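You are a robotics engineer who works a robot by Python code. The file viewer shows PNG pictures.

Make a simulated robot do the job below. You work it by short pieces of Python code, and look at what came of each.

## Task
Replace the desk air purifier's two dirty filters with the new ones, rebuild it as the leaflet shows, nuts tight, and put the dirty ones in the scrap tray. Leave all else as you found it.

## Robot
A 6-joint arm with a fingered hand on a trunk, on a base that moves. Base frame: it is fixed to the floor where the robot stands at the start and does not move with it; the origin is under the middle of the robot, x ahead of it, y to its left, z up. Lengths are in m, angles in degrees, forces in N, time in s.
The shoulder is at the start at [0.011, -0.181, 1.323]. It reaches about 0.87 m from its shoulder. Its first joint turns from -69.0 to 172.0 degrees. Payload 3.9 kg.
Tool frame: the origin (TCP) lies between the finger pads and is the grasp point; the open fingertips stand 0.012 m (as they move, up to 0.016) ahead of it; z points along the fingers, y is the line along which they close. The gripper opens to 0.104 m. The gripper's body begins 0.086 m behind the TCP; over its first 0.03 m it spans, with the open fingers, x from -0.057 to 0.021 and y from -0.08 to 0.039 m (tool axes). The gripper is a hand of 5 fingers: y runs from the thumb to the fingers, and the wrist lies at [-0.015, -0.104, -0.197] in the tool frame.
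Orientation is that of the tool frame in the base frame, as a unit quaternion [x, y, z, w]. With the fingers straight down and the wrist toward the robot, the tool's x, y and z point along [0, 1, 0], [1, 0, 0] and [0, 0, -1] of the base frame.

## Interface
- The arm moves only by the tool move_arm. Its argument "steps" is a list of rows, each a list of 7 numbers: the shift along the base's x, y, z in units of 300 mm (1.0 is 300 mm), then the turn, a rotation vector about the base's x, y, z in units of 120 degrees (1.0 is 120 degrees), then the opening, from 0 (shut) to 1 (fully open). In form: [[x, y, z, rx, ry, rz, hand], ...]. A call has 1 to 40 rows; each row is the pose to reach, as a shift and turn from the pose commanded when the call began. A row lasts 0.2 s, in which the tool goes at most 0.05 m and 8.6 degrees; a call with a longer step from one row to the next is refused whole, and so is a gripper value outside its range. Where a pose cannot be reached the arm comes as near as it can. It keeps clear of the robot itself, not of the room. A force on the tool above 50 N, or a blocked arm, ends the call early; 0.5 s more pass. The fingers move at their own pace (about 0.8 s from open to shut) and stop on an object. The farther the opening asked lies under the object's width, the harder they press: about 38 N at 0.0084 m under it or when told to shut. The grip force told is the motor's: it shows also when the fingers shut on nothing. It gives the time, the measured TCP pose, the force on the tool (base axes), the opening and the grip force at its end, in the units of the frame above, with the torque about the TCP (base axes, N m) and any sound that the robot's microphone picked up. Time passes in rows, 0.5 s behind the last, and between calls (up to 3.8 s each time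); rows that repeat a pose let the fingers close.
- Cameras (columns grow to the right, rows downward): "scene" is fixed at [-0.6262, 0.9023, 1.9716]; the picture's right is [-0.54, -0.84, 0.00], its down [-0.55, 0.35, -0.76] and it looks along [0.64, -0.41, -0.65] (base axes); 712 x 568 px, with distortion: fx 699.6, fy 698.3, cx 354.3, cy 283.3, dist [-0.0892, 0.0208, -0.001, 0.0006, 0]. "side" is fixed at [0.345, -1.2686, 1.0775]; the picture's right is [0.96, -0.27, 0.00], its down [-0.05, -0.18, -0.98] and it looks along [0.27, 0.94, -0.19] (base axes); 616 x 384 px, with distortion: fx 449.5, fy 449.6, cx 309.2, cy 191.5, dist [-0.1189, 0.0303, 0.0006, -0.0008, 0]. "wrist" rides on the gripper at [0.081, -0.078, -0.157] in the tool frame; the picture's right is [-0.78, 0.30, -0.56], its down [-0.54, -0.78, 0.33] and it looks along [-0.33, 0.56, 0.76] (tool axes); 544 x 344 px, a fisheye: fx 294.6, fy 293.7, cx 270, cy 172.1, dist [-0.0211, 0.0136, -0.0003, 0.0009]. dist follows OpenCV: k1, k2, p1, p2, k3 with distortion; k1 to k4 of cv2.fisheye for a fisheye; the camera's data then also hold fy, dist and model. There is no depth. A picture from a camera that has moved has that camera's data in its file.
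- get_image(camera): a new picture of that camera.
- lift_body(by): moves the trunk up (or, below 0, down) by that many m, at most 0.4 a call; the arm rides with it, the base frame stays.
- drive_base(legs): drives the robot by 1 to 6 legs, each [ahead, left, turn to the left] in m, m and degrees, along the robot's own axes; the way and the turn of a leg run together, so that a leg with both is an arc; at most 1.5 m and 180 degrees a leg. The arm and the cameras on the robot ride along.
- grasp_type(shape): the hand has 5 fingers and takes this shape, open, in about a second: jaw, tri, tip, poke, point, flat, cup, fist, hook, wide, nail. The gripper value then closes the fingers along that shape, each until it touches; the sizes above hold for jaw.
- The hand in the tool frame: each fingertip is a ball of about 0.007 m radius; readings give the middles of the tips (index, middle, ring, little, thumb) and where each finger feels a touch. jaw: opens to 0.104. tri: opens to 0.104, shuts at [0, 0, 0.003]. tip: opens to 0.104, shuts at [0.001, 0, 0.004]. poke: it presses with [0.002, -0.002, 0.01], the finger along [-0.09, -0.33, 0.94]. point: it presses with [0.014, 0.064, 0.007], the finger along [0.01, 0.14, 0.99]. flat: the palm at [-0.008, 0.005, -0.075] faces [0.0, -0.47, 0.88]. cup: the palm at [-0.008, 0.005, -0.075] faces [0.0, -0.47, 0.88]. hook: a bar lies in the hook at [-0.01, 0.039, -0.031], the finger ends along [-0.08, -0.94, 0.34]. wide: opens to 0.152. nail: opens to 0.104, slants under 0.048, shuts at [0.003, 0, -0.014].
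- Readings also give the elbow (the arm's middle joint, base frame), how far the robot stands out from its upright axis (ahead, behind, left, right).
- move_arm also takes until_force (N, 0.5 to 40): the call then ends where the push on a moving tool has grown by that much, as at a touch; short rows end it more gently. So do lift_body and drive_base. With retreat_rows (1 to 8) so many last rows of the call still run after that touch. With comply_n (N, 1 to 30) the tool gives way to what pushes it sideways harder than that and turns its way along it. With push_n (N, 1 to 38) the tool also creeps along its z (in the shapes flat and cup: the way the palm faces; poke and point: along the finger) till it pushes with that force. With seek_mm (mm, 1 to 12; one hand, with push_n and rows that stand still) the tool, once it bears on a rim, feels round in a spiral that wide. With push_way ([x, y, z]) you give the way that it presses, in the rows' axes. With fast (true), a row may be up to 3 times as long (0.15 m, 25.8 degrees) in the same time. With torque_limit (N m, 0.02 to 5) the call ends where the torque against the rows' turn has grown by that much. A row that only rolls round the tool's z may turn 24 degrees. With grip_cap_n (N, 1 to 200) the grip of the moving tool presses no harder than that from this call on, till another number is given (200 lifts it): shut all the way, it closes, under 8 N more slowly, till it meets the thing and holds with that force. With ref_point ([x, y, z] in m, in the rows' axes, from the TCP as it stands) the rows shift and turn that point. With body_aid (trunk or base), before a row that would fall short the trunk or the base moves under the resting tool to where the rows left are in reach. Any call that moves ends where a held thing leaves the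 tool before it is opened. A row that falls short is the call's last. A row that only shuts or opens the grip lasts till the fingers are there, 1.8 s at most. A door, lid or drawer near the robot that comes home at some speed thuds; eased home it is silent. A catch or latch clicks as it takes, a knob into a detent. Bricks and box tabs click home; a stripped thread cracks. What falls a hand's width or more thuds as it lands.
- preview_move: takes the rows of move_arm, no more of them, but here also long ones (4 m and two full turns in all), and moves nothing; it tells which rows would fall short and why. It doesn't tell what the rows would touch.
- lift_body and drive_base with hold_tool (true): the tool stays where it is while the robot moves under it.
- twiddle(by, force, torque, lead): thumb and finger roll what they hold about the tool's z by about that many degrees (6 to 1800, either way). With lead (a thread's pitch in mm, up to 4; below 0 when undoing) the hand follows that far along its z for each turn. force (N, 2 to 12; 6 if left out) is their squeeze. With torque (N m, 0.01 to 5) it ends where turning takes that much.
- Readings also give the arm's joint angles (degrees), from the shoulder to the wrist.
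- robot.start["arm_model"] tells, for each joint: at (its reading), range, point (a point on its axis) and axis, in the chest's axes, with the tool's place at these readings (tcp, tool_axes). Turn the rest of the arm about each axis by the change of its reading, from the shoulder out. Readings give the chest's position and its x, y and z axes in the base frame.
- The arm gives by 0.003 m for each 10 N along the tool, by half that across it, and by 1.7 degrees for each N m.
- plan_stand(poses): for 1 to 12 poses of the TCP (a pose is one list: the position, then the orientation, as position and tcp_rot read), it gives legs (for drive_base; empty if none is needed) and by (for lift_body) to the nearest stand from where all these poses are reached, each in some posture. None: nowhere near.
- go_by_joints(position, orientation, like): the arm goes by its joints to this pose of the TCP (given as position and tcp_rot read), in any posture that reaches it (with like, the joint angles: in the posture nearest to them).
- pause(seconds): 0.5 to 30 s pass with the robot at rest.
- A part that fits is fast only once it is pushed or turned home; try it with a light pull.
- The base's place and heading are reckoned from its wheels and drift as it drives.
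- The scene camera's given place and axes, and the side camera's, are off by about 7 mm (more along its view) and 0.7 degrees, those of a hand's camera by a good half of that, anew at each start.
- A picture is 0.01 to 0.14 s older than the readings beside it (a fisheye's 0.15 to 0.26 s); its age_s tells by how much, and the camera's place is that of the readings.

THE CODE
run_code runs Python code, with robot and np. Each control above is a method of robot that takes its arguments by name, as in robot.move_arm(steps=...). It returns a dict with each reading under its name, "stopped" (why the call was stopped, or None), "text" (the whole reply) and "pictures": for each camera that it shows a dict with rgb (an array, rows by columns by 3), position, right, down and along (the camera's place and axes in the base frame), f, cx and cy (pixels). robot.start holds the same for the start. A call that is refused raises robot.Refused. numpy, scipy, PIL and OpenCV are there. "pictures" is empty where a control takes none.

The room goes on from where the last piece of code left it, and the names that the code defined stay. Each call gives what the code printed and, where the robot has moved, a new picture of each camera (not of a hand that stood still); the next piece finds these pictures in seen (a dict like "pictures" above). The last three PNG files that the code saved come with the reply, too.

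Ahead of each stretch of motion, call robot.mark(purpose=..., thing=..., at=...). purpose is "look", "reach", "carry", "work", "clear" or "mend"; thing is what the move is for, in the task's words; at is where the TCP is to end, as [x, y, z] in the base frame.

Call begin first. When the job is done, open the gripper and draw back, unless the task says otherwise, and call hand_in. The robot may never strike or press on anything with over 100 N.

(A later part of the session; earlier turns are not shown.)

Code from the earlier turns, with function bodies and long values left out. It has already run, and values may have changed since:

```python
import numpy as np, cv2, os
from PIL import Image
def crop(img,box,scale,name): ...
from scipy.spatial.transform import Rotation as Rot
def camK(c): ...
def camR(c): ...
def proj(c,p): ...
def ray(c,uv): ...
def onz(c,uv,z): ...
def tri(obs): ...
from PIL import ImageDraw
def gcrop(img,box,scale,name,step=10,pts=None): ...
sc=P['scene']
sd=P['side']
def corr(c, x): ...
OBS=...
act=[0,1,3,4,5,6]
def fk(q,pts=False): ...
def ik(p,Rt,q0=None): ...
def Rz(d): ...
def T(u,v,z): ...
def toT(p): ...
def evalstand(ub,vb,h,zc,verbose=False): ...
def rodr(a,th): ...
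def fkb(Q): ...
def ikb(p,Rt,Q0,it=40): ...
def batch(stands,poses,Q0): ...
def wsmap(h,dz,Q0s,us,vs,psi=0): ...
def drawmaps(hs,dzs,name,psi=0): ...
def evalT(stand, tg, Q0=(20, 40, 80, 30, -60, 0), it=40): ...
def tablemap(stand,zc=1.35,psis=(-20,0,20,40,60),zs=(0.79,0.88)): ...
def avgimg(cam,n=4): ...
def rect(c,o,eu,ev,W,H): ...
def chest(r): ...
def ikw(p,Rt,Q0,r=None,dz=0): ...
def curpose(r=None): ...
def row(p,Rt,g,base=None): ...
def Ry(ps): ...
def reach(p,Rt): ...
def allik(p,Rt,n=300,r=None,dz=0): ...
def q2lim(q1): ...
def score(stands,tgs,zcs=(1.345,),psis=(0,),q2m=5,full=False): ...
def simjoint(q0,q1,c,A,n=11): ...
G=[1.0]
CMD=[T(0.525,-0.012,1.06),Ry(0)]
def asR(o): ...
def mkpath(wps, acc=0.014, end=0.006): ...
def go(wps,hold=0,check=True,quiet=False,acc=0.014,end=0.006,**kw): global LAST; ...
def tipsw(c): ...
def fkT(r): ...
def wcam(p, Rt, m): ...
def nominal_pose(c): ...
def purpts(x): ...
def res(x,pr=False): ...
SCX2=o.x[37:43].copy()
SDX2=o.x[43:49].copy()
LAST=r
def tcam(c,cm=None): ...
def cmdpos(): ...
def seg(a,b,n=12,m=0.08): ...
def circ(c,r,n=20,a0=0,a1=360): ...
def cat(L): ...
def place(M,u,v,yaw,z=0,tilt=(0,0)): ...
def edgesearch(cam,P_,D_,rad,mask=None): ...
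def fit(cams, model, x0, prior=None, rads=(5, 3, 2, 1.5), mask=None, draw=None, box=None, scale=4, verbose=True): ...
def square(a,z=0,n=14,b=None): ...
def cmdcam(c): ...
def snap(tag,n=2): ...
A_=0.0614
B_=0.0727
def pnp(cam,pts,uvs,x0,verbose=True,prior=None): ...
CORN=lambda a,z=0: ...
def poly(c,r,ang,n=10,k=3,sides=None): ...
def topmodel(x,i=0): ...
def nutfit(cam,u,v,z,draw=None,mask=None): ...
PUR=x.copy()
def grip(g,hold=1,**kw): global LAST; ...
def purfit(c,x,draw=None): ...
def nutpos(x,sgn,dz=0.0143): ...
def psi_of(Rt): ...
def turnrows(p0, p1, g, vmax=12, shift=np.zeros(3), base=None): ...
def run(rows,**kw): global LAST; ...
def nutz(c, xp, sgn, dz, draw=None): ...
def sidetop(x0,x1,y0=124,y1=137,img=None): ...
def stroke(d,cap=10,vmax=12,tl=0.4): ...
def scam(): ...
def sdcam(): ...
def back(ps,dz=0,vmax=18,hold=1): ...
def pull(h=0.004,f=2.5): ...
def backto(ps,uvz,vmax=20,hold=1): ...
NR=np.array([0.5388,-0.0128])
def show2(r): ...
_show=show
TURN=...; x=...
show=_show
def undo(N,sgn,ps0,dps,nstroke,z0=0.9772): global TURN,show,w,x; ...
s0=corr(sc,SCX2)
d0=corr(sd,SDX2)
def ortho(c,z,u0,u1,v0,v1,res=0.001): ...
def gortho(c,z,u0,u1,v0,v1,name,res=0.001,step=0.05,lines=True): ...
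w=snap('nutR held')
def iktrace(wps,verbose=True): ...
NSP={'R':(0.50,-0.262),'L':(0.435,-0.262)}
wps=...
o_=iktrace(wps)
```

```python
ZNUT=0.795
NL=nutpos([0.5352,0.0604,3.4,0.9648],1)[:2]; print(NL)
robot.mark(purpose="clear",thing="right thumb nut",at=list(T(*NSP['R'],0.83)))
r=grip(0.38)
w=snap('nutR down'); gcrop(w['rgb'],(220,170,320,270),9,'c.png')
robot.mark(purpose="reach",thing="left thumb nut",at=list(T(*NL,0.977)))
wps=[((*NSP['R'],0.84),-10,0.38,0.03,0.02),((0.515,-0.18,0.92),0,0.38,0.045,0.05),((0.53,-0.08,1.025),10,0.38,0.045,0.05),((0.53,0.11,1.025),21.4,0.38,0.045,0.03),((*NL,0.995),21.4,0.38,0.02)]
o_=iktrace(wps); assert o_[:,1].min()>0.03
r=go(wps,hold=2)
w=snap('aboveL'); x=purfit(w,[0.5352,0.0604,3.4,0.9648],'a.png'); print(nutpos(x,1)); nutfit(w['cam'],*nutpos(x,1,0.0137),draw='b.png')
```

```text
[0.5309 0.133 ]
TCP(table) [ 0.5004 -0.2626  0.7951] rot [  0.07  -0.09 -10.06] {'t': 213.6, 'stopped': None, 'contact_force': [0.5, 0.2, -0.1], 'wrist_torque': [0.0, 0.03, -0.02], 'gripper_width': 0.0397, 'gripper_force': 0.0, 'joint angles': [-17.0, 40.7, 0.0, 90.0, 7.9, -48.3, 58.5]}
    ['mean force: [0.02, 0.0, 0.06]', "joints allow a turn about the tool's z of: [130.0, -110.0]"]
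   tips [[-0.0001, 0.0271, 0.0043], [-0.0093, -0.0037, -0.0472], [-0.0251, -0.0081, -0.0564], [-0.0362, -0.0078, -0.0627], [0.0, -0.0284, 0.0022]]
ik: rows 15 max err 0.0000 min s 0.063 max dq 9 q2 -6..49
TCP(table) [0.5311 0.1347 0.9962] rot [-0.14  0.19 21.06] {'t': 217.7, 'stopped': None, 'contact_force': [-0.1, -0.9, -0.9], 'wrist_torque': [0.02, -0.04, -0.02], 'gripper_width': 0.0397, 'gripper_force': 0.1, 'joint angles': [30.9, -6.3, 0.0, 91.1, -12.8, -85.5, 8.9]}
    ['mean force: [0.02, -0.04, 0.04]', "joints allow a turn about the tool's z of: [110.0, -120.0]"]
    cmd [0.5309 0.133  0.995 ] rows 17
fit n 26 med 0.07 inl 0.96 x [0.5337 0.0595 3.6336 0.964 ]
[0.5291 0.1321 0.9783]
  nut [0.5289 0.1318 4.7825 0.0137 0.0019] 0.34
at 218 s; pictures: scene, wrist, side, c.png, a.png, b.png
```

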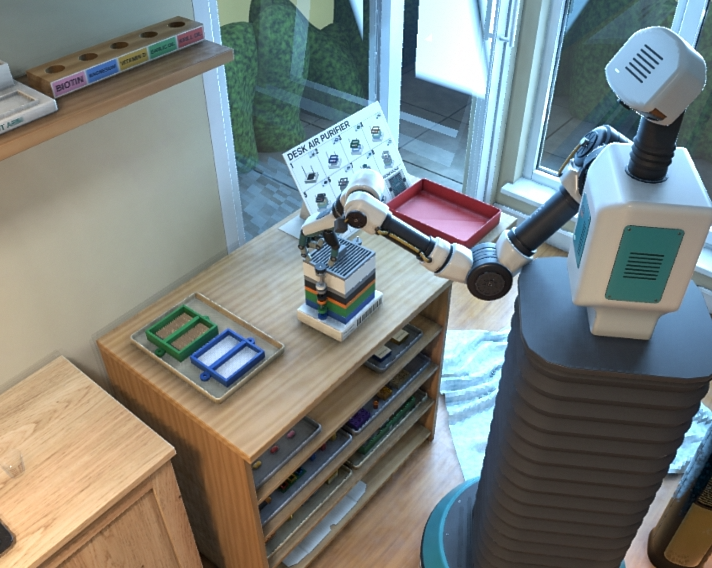

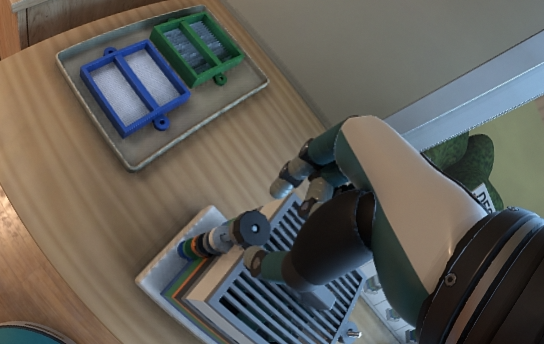

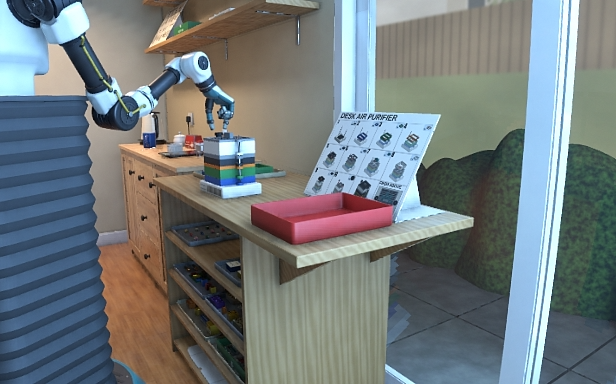

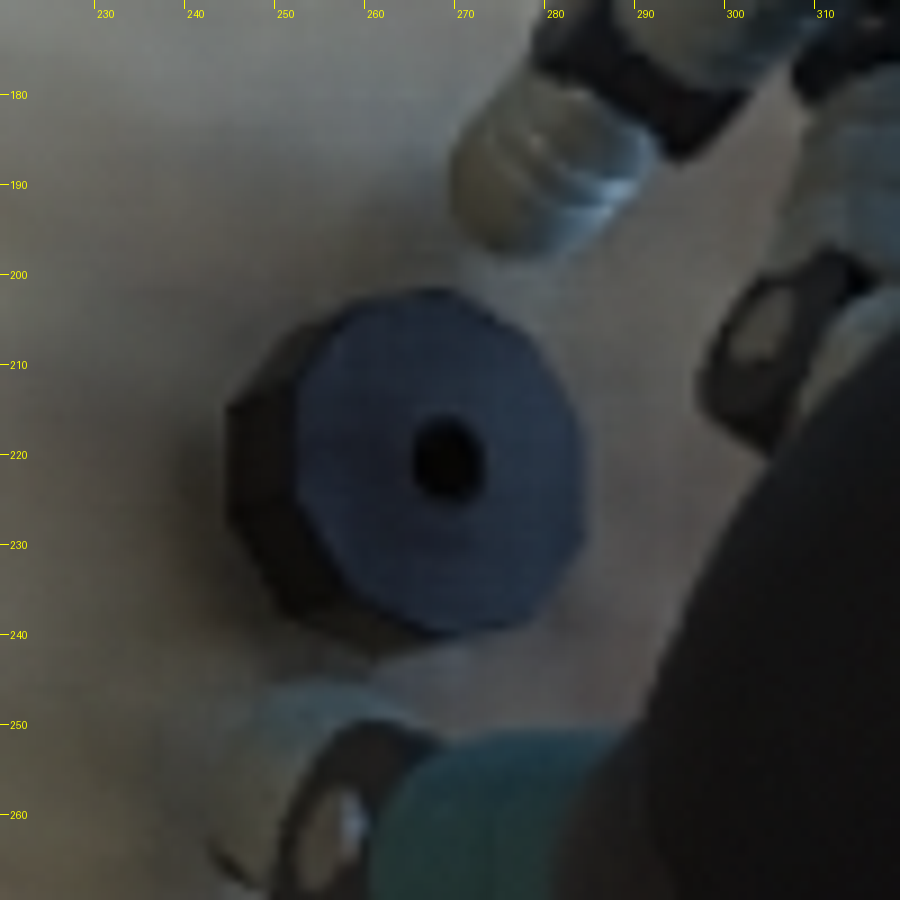

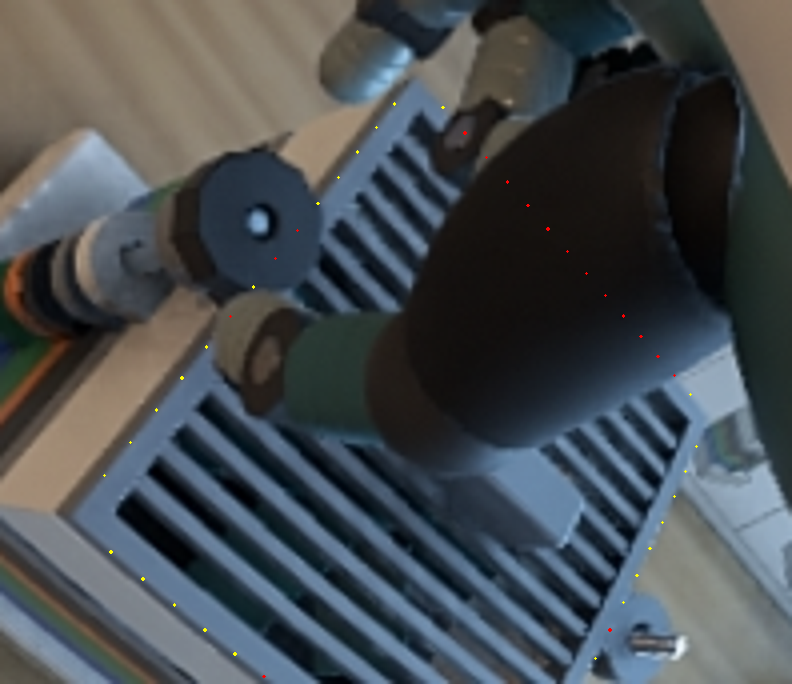

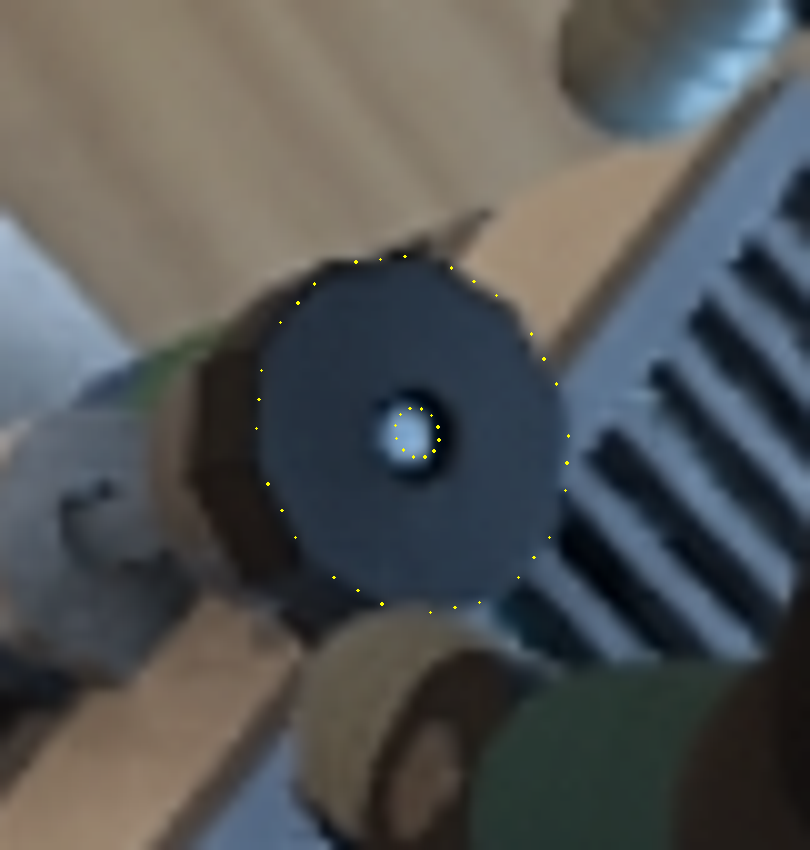

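```python
NL=np.array([0.5298,0.1322])
r=go([((*NL,0.9768),21.4,0.38,0.012)],end=0.004)
robot.mark(purpose="work",thing="left thumb nut",at=list(T(*NL,0.985)))
r=grip(0.15,hold=2,grip_cap_n=20)
rows=[[0,0,0,0,0,a/120,0.15] for a in (2,5,9,13,17,22,28,35,43,52,61,70,78,83,85,85)]
r=run(rows,torque_limit=0.55)
w=snap('L1'); x=purfit(w,x,'a.png'); nutfit(w['cam'],*nutpos(x,1,0.0139),draw='b.png')
print(fit(scam(),topmodel,[0.536,0.0611,3.5,0.9638],prior=[.01,.01,5,.0002],rads=(1.5,1.2)))
for ps in (-15,-10,-5,0):
    print(ps,robot.preview_move(steps=turnrows(0,ps-106.4,0.38,18))['text'].split('\n')[0])
```

```text
TCP(table) [0.5304 0.1321 0.9763] rot [-0.2   0.28 21.06] {'t': 218.6, 'stopped': None, 'contact_force': [-0.6, -0.3, 0.3], 'wrist_torque': [-0.02, 0.03, 0.01], 'gripper_width': 0.0397, 'gripper_force': 0.0, 'joint angles': [29.3, -6.2, 0.0, 89.9, -12.8, -82.8, 9.3]}
    ["joints allow a turn about the tool's z of: [110.0, -110.0]"]
    cmd [0.5298 0.1322 0.9768] rows 2
TCP(table) [0.5289 0.1336 0.9775] rot [-0.04  0.25 21.22] {'t': 220.0, 'stopped': None, 'contact_force': [-2.1, 3.5, -0.9], 'wrist_torque': [0.01, 0.04, 0.06], 'gripper_width': 0.0214, 'gripper_force': 19.9, 'joint angles': [29.2, -6.3, 0.0, 90.0, -12.7, -82.7, 9.3]}
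    ['mean force: [0.04, 0.44, 0.09]', 'touch: [[0.001, 0.0127, 0.0043], -, -, -, [-0.0007, -0.0123, 0.0011]]', "joints allow a turn about the tool's z of: [110.0, -110.0]"]
   tips [[0.0005, 0.0162, 0.0039], [-0.0088, -0.0032, -0.0544], [-0.0249, -0.0068, -0.0617], [-0.0362, -0.0065, -0.0681], [-0.0022, -0.0183, 0.0022]]
TCP(table) [0.5283 0.1322 0.978 ] rot [ 0.1   0.08 91.74] {'t': 223.2, 'stopped': 'stopped in row 14: the held thing left the tool; the commanded pose is now the measured one', 'contact_force': [-0.3, -0.1, 0.0], 'wrist_torque': [-0.05, 0.02, 0.01], 'gripper_width': 0.0142, 'gripper_force': 0.1, 'joint angles': [39.8, 9.8, 0.0, 78.2, 40.9, -97.3, -52.0]}
    ["joints allow a turn about the tool's z of: [180.0, -50.0]", 'stopped in row 14: the held thing left the tool; the commanded pose is now the measured one']
    cmd [0.5288 0.1321 0.9771] 91.7
fit n 23 med 0.57 inl 0.52 x [0.5342 0.0595 2.3273 0.9614]
  nut [ 0.5327  0.1326 30.1841  0.0143  0.0034] 0.44
fit n 52 med 0.45 inl 0.67 x [0.5378 0.065  4.2736 0.9638]
[0.5378 0.065  4.2736 0.9638]
-15 every row is in reach
-10 every row is in reach
-5 every row is in reach
0 every row is in reach
at 223 s; pictures: scene, wrist, side, a.png, b.png
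```

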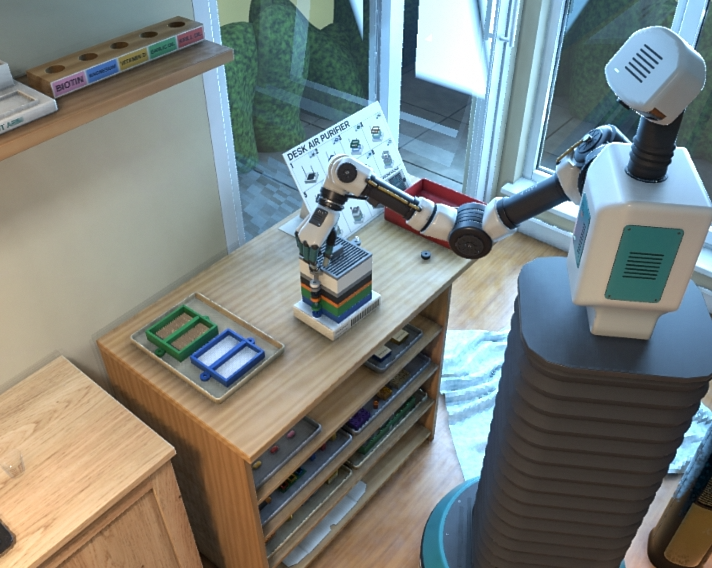

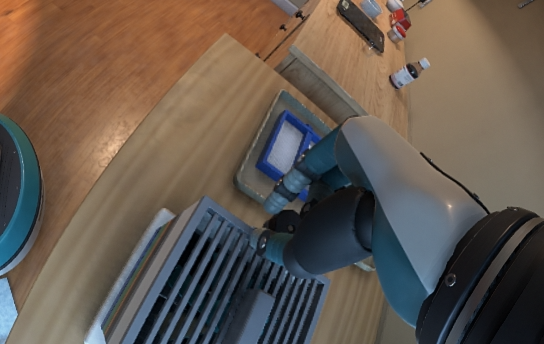

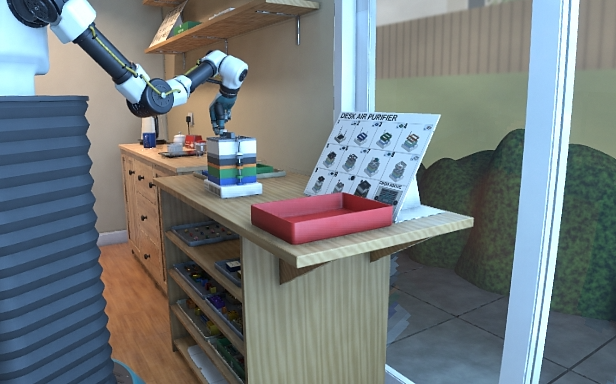

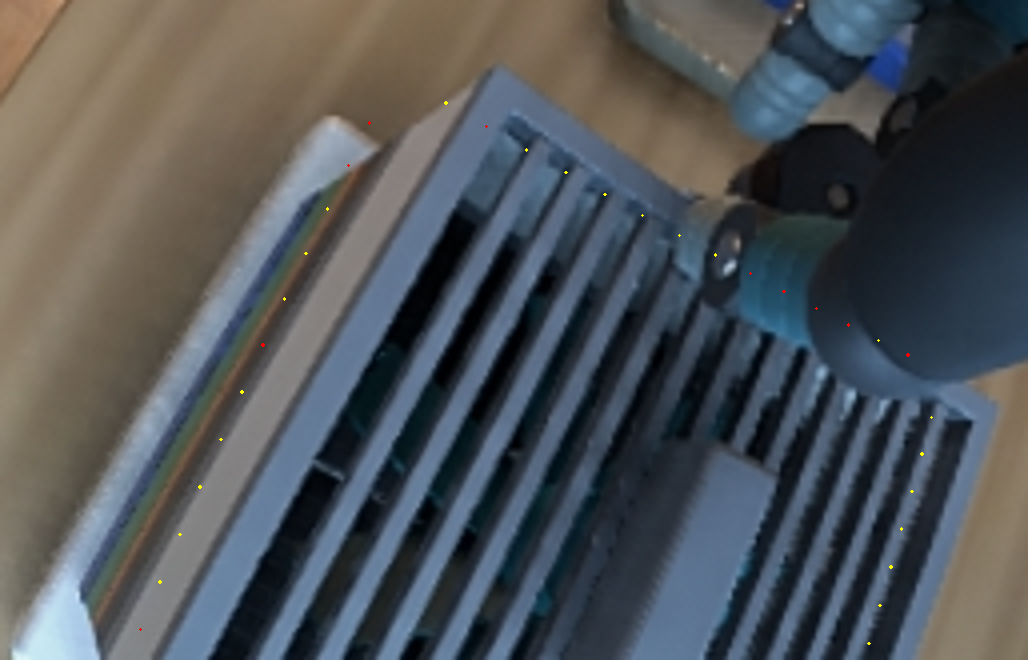

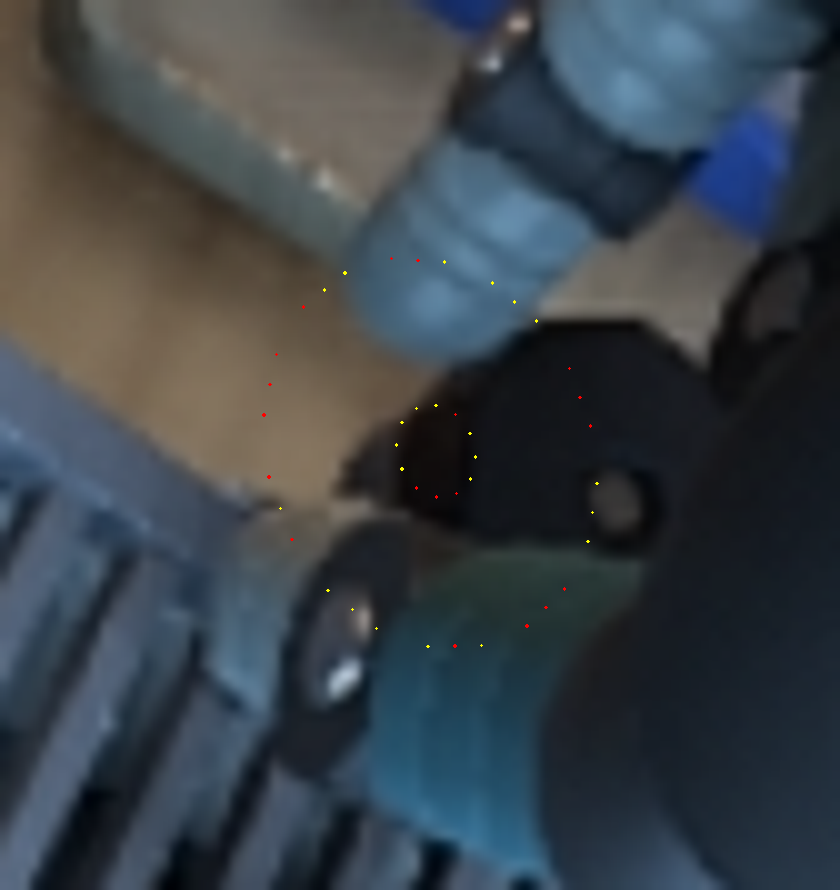

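```python
w=snap('L slip')
gcrop(w['rgb'],(70,170,340,344),4,'c.png')
x=pnp(w['cam'],[(-A_,A_,0),(A_,A_,0),(0,B_,0.0139)],[(206,194.7),(331,280.5),(292.3,227)],[0.545,0.06,-3,0.9648],prior=[.02,.02,10,.001])
x=purfit(w,x,'a.png'); print(nutpos(x,1),nutpos(x,-1))
xs=fit(scam(),topmodel,list(x[:3]+[0.001,0.001,0])+[0.9638],prior=[.01,.01,5,.0002],rads=(1.5,1.2),draw='b.png',scale=8)
```

```text
pnp [ 0.5424  0.0634 -3.4035  0.9654] res 0.35
fit n 27 med 0.07 inl 0.93 x [ 0.542   0.0631 -3.0742  0.9658]
[0.5459 0.1357 0.9801] [ 0.5381 -0.0095  0.9801]
fit n 52 med 0.1 inl 0.69 x [ 0.5439  0.0678 -2.2617  0.9638]
at 223 s; pictures: c.png, a.png, b.png
```

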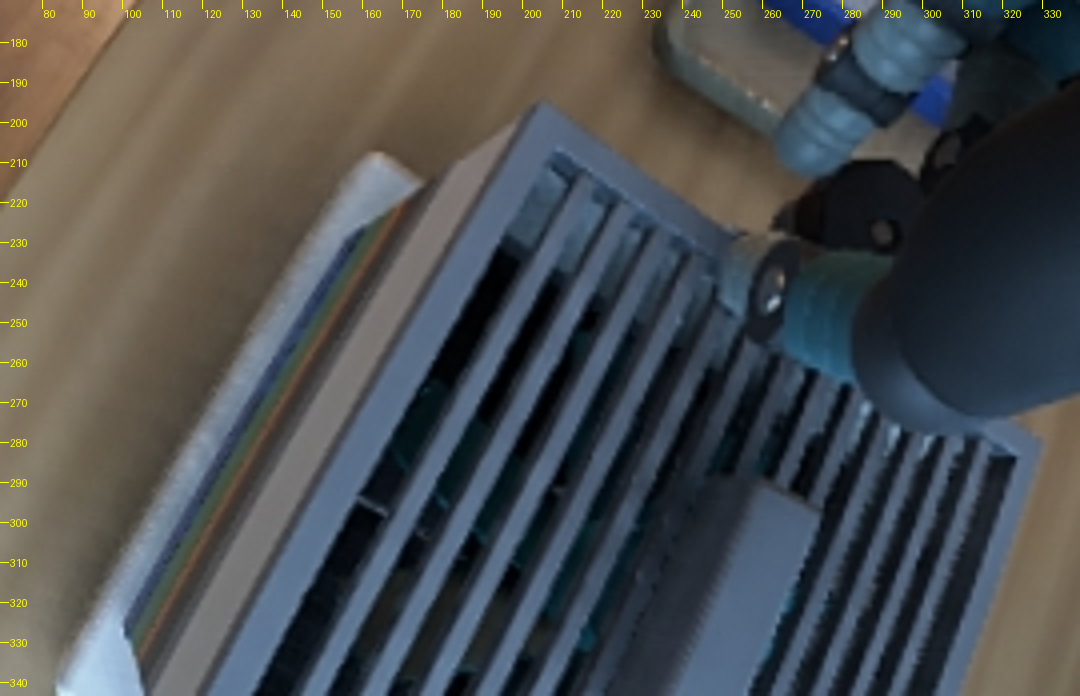

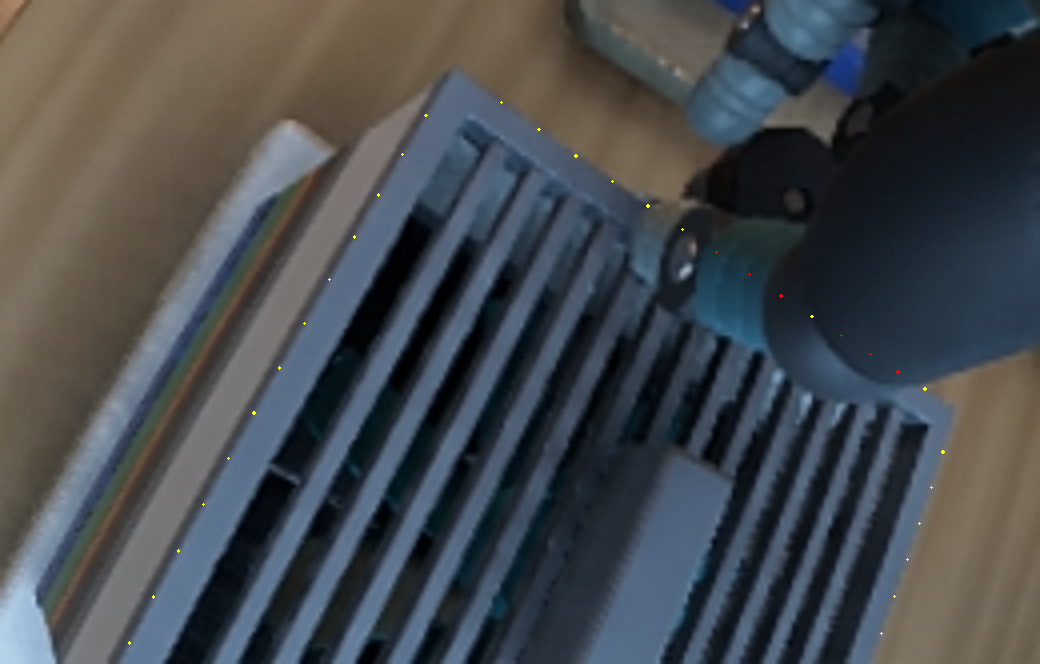

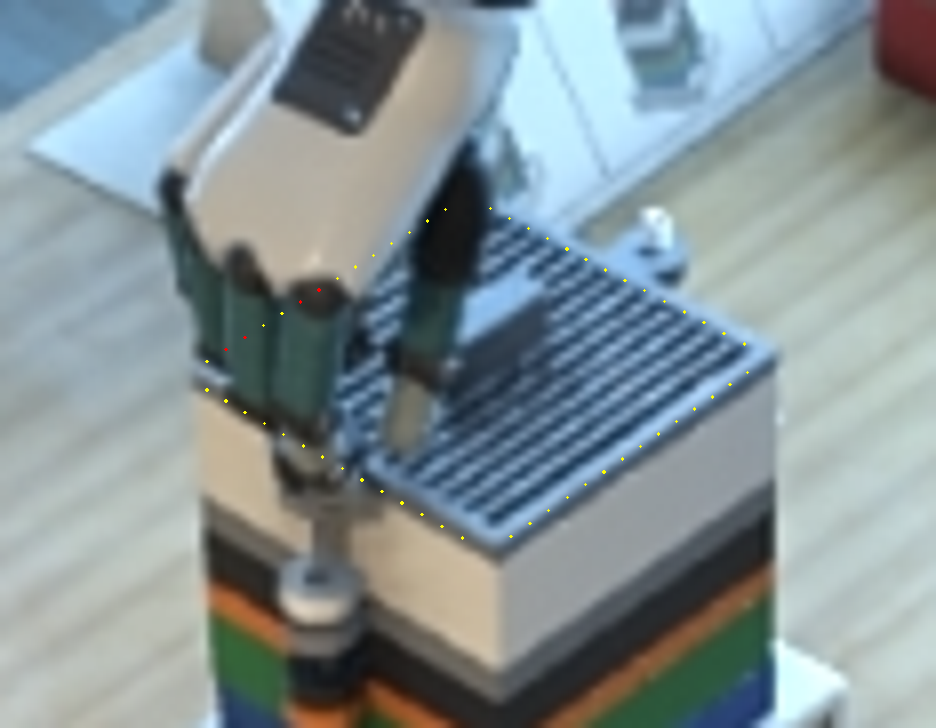

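```python
NL=np.array([0.546,0.1365]); PUR=np.array([0.5425,0.064,-2.8,0.9648])
robot.mark(purpose="mend",thing="left thumb nut",at=list(T(*NL,1.002)))
p=toT(CMD[0])
r=go([((p[0]-0.002,p[1],1.0),91.7,0.15,0.015,0.008),((*NL,1.004),0,0.5,0.046)])
r=robot.grasp_type(shape='tri'); LAST=r; G[0]=1.0; show(r); print(r['fingertips'])
w=snap('tri above L'); x=purfit(w,PUR,'a.png'); print(nutpos(x,1)); nutfit(w['cam'],*nutpos(x,1,0.0139),draw='b.png')
```

```text
TCP(table) [0.5458 0.1358 1.0033] rot [-0.23  0.12 -0.03] {'t': 226.6, 'stopped': None, 'contact_force': [0.0, -0.4, 0.6], 'wrist_torque': [-0.02, 0.0, 0.0], 'gripper_width': 0.051, 'gripper_force': 0.1, 'joint angles': [35.1, -9.8, 0.0, 82.2, -28.5, -85.3, 29.2]}
    ["joints allow a turn about the tool's z of: [80.0, -130.0]"]
    cmd [0.546  0.1365 1.004 ] rows 15
TCP(table) [0.546  0.1357 1.0033] rot [-0.32  0.05  0.06] {'t': 227.5, 'stopped': None, 'contact_force': [0.4, 0.4, 1.3], 'wrist_torque': [0.0, -0.02, -0.01], 'gripper_width': 0.1031, 'gripper_force': 0.1, 'joint angles': [35.1, -9.8, 0.0, 82.1, -28.5, -85.3, 29.1]}
[[0.0074, 0.0589, 0.0027], [-0.0087, 0.0562, 0.0053], [-0.025, -0.007, -0.055], [-0.0352, -0.0084, -0.0619], [0.0, -0.0593, 0.0022]]
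fit n 37 med 0.11 inl 0.86 x [ 0.542   0.0641 -2.5461  0.9644]
[0.5452 0.1368 0.9787]
  nut [ 0.5453  0.136  33.5564  0.0136  0.002 ] 0.3
at 227 s; pictures: scene, wrist, side, a.png, b.png
```

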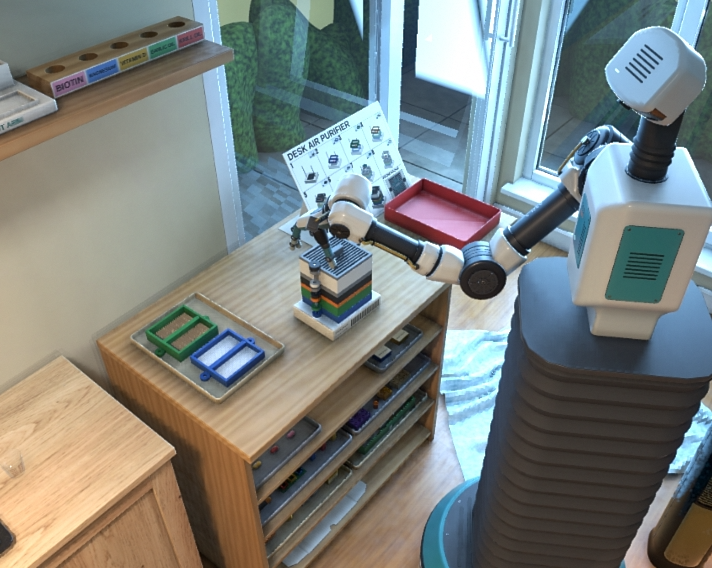

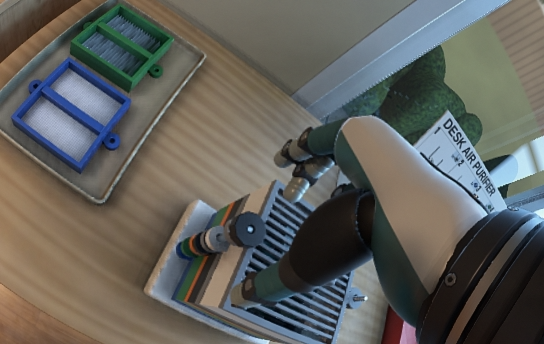

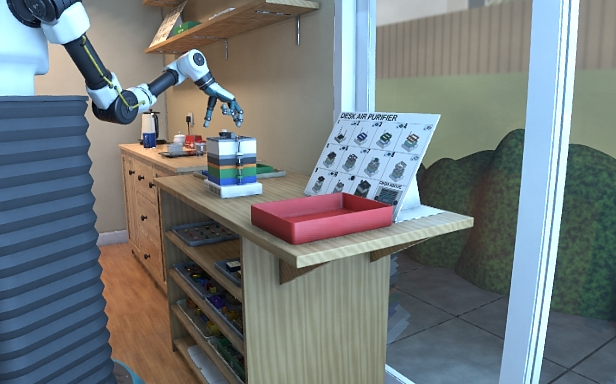

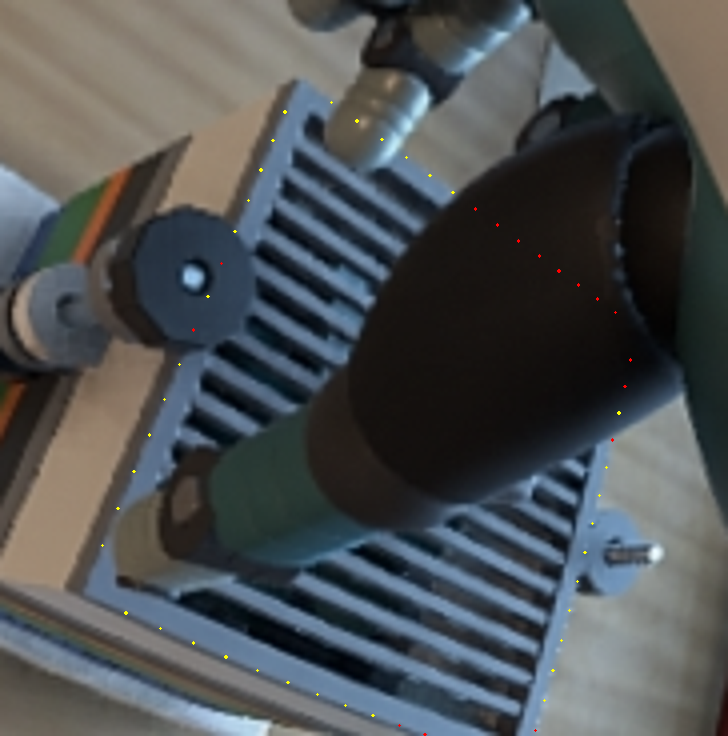

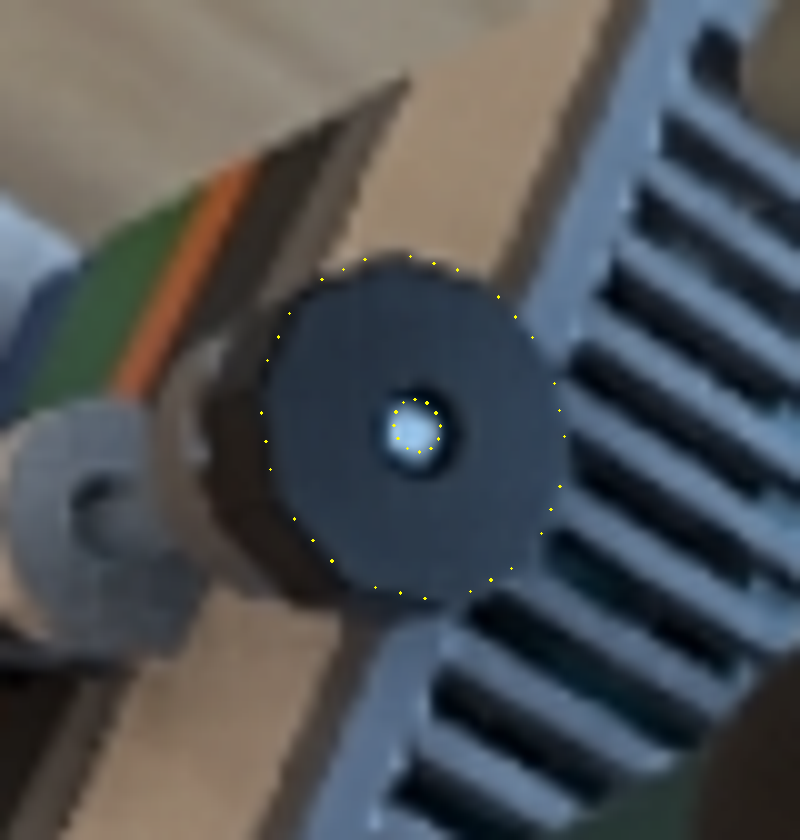

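```python
NL=np.array([0.5455,0.1365])
robot.mark(purpose="reach",thing="left thumb nut",at=list(T(*NL,0.9775)))
r=go([((*NL,0.999),-2,0.5,0.01,0.002),((*NL,0.9775),-2.5,0.38,0.012)],end=0.004,hold=1); print(r['fingertips'])
robot.mark(purpose="work",thing="left thumb nut",at=list(T(*NL,0.985)))
r=grip(0.12,hold=3,grip_cap_n=18)
w=snap('tri L'); x=purfit(w,x); gcrop(w['rgb'],(220,170,320,270),9,'b.png')
s_=avgimg('side',2); gcrop(s_['rgb'],(195,100,255,160),14,'c.png',step=5)
```

```text
TCP(table) [0.547  0.1365 0.9759] rot [-0.2   0.28 -2.33] {'t': 229.0, 'stopped': None, 'contact_force': [-0.8, 0.7, 1.5], 'wrist_torque': [-0.02, 0.03, 0.02], 'gripper_width': 0.0379, 'gripper_force': 0.1, 'joint angles': [33.5, -9.7, 0.0, 79.2, -29.8, -82.0, 33.0]}
    ["joints allow a turn about the tool's z of: [80.0, -130.0]"]
    cmd [0.5455 0.1365 0.9775] rows 5
[[0.0082, 0.0235, 0.0035], [-0.0086, 0.0245, 0.0031], [-0.0249, -0.007, -0.0554], [-0.0362, -0.0076, -0.063], [0.0008, -0.0233, 0.0015]]
TCP(table) [0.5467 0.1369 0.9758] rot [-0.2   0.28 -2.33] {'t': 230.9, 'stopped': None, 'contact_force': [-2.0, 0.0, -0.7], 'wrist_torque': [0.01, 0.03, -0.01], 'gripper_width': 0.0192, 'gripper_force': 17.9, 'joint angles': [33.5, -9.8, 0.0, 79.2, -29.8, -82.1, 33.1]}
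    ['mean force: [-0.45, 0.21, 0.08]', 'touch: [[0.0074, 0.0099, 0.0044], [-0.0076, 0.0116, 0.0027], -, -, [-0.0014, -0.0145, 0.0026]]', "joints allow a turn about the tool's z of: [80.0, -130.0]"]
   tips [[0.0086, 0.0145, 0.0046], [-0.0107, 0.0145, 0.0034], [-0.0249, -0.0068, -0.0635], [-0.0362, -0.0072, -0.0698], [0.0011, -0.019, 0.0027]]
fit n 35 med 0.16 inl 0.91 x [ 0.5416  0.0641 -2.8793  0.9657]
at 231 s; pictures: scene, wrist, side, b.png, c.png
```

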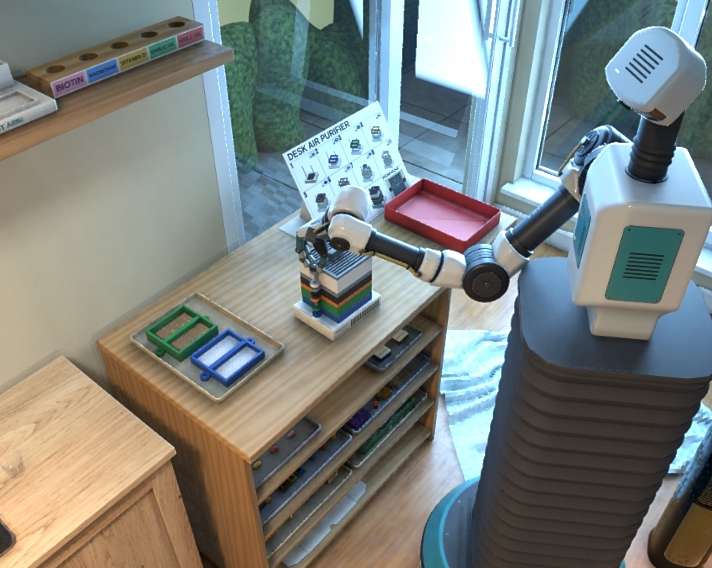

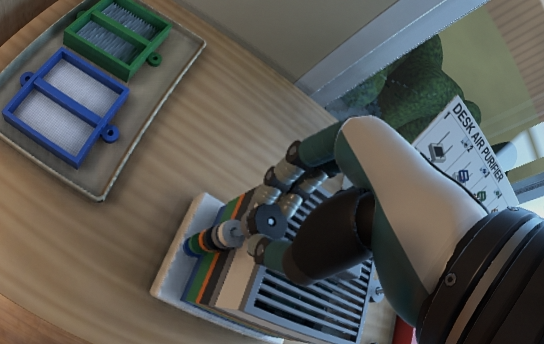

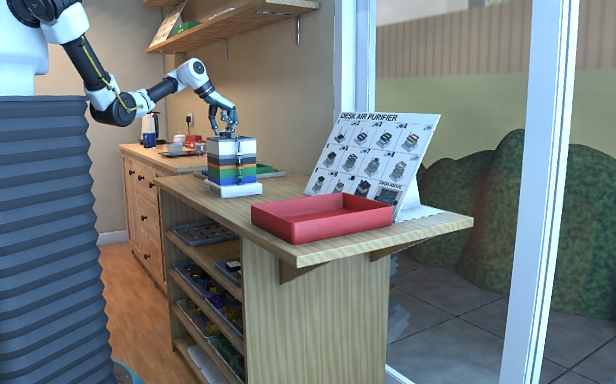

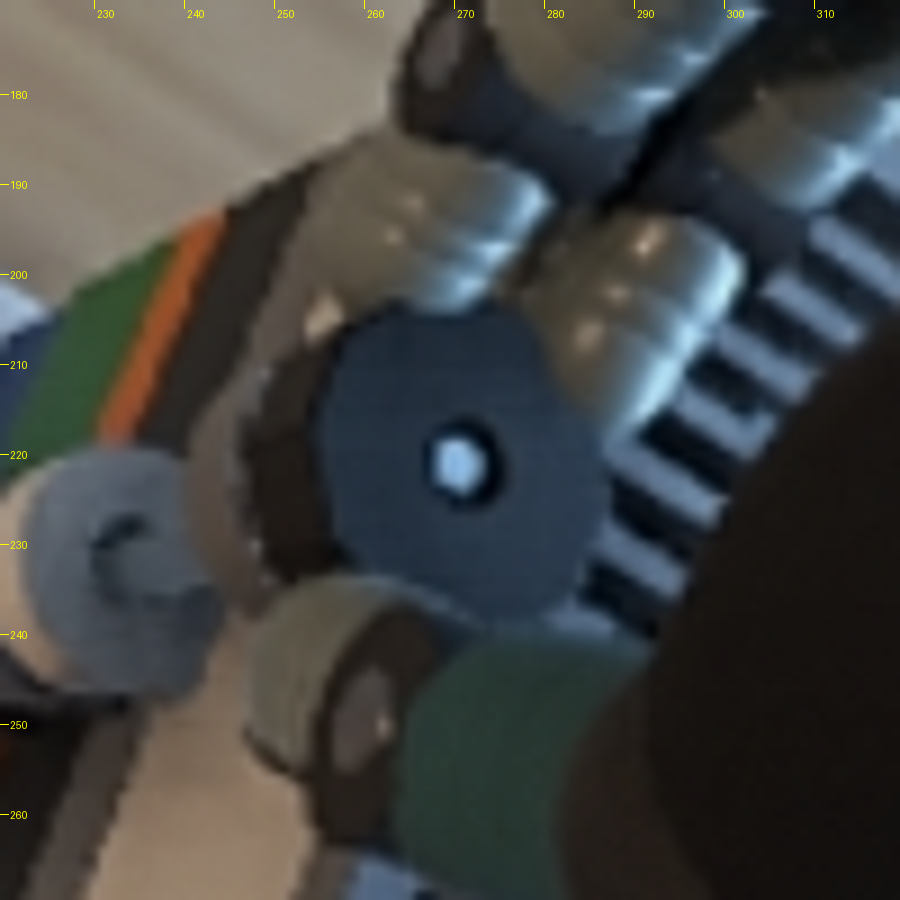

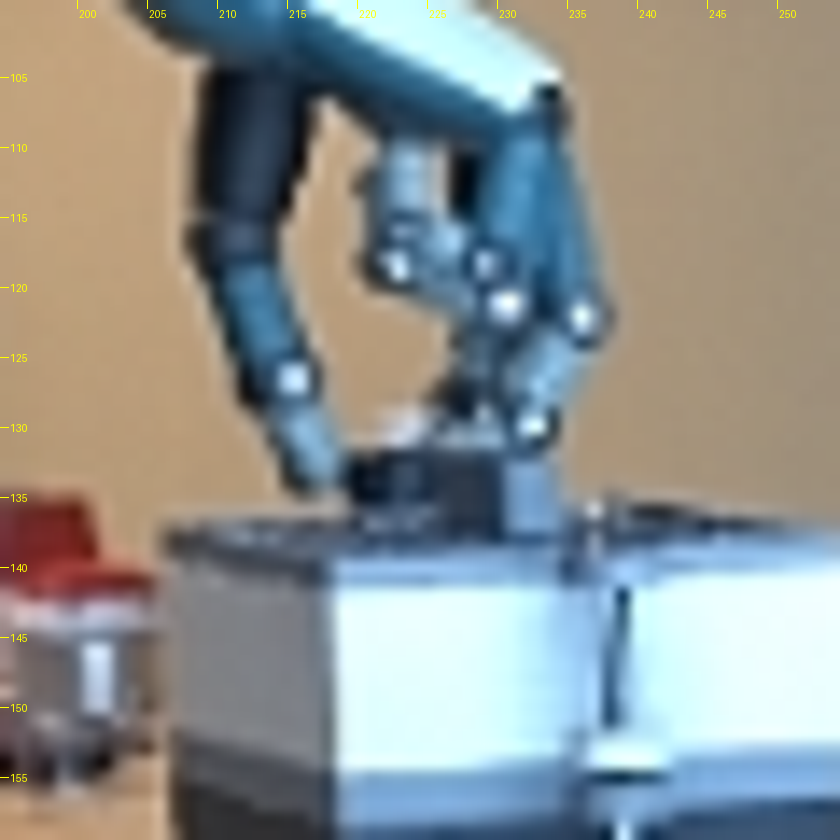

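```python
rows=[[0,0,0,0,0,a/120,0.12] for a in (2,5,8,11,14,17,20,23,25,25,25)]
r=run(rows,torque_limit=0.6); print(r['fingertips'])
w=snap('tri L25'); x=purfit(w,x,'a.png'); nutfit(w['cam'],*nutpos(x,1,0.0139),draw='b.png')
```

```text
TCP(table) [0.5475 0.1336 0.9759] rot [-0.32  0.05 22.24] {'t': 233.6, 'stopped': None, 'contact_force': [4.7, -4.1, 0.9], 'wrist_torque': [-0.03, -0.06, -0.26], 'gripper_width': 0.0186, 'gripper_force': 18.3, 'joint angles': [31.4, -4.8, 0.0, 86.5, -11.1, -81.0, 8.6]}
    ['mean force: [4.31, -4.49, -0.08]', 'touch: [[0.0075, 0.0126, 0.0043], [-0.0052, 0.0096, 0.0066], -, -, [0.0018, -0.0131, 0.0033]]', "joints allow a turn about the tool's z of: [100.0, -100.0]"]
    cmd [0.5455 0.1365 0.9775] 22.5
[[0.0092, 0.0172, 0.0041], [-0.0087, 0.0132, 0.0032], [-0.0248, -0.0042, -0.0655], [-0.0361, -0.0064, -0.071], [0.003, -0.0184, 0.0029]]
fit n 16 med 0.05 inl 0.88 x [ 0.5415  0.0635 -2.1337  0.9646]
  nut [ 0.5444  0.138  32.8326  0.0136  0.0029] 0.31
at 234 s; pictures: scene, wrist, side, a.png, b.png
```

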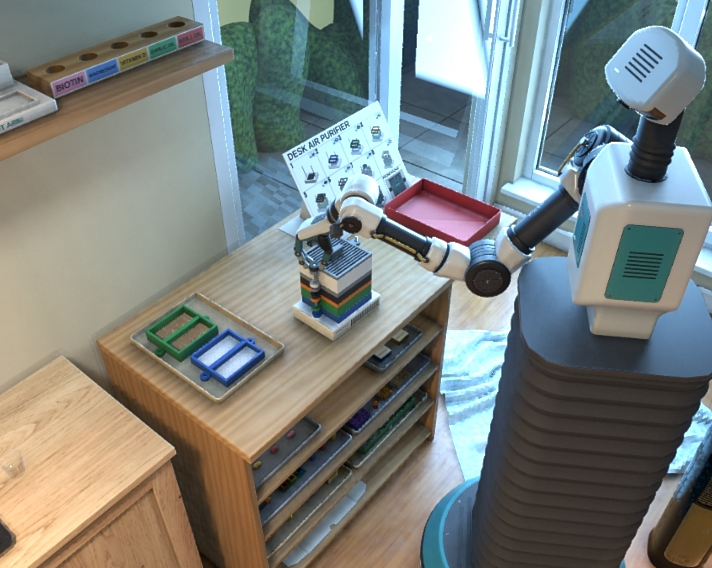

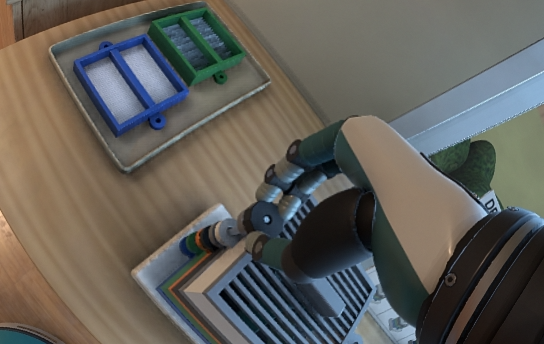

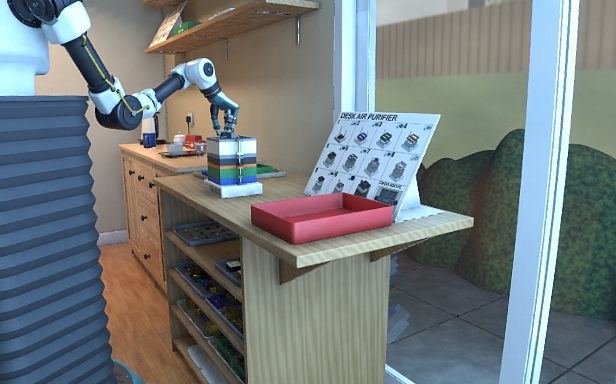

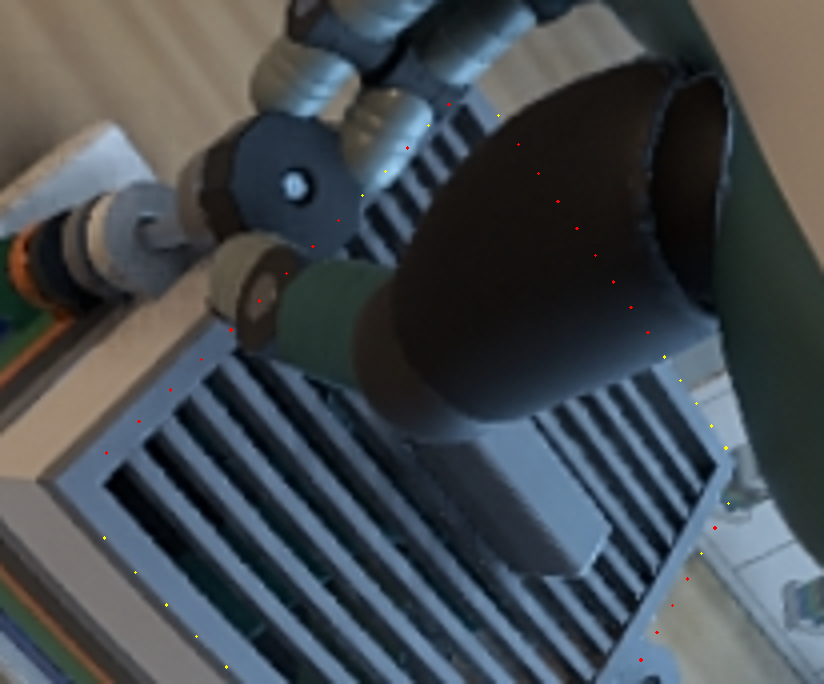

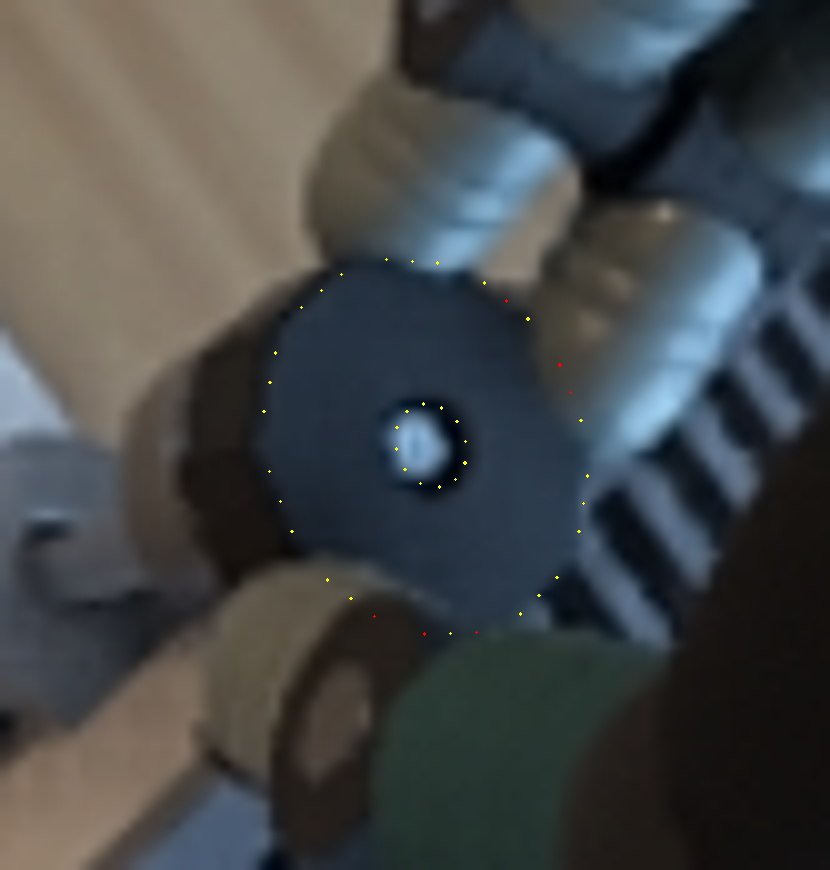

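```python
sh=T(0.0004,-0.0006,0)/0.3
rows=[list(sh)+[0,0,0,0.0]]*2+[list(sh)+[0,0,a/120,0.0] for a in (2,4,6,8,10,12,12,12)]
r=run(rows,torque_limit=0.4,grip_cap_n=34); print(r['fingertips'])
w=snap('tri L37'); nutfit(w['cam'],0.5444,0.138,0.9783,draw='b.png')
xs=fit(scam(),topmodel,xs,prior=[.01,.01,5,.0002],rads=(1.5,1.2),draw='c.png',scale=8)
```

```text
TCP(table) [0.5461 0.1345 0.9771] rot [ 0.26  0.04 35.1 ] {'t': 236.0, 'stopped': None, 'contact_force': [-2.3, -1.7, -1.0], 'wrist_torque': [0.05, 0.02, 0.2], 'gripper_width': 0.0138, 'gripper_force': 33.8, 'joint angles': [31.7, -1.1, 0.0, 87.7, 0.9, -82.3, -2.8]}
    ['mean force: [-3.18, -1.43, -1.23]', 'touch: [[0.0075, 0.0111, 0.0044], [-0.0123, 0.0068, 0.0016], -, -, [0.0018, -0.0114, 0.0011]]', "joints allow a turn about the tool's z of: [120.0, -90.0]"]
    cmd [0.5459 0.1359 0.9775] 34.5
[[0.0094, 0.0145, 0.004], [-0.0148, 0.0097, 0.0021], [-0.0248, -0.0042, -0.0655], [-0.0361, -0.0064, -0.071], [0.0025, -0.0169, 0.0012]]
  nut [ 0.5462  0.1374 30.1581  0.0134  0.0016] 0.44
fit n 50 med 0.1 inl 0.72 x [ 0.5447  0.0682 -2.001   0.9638]
at 236 s; pictures: scene, wrist, side, b.png, c.png
```

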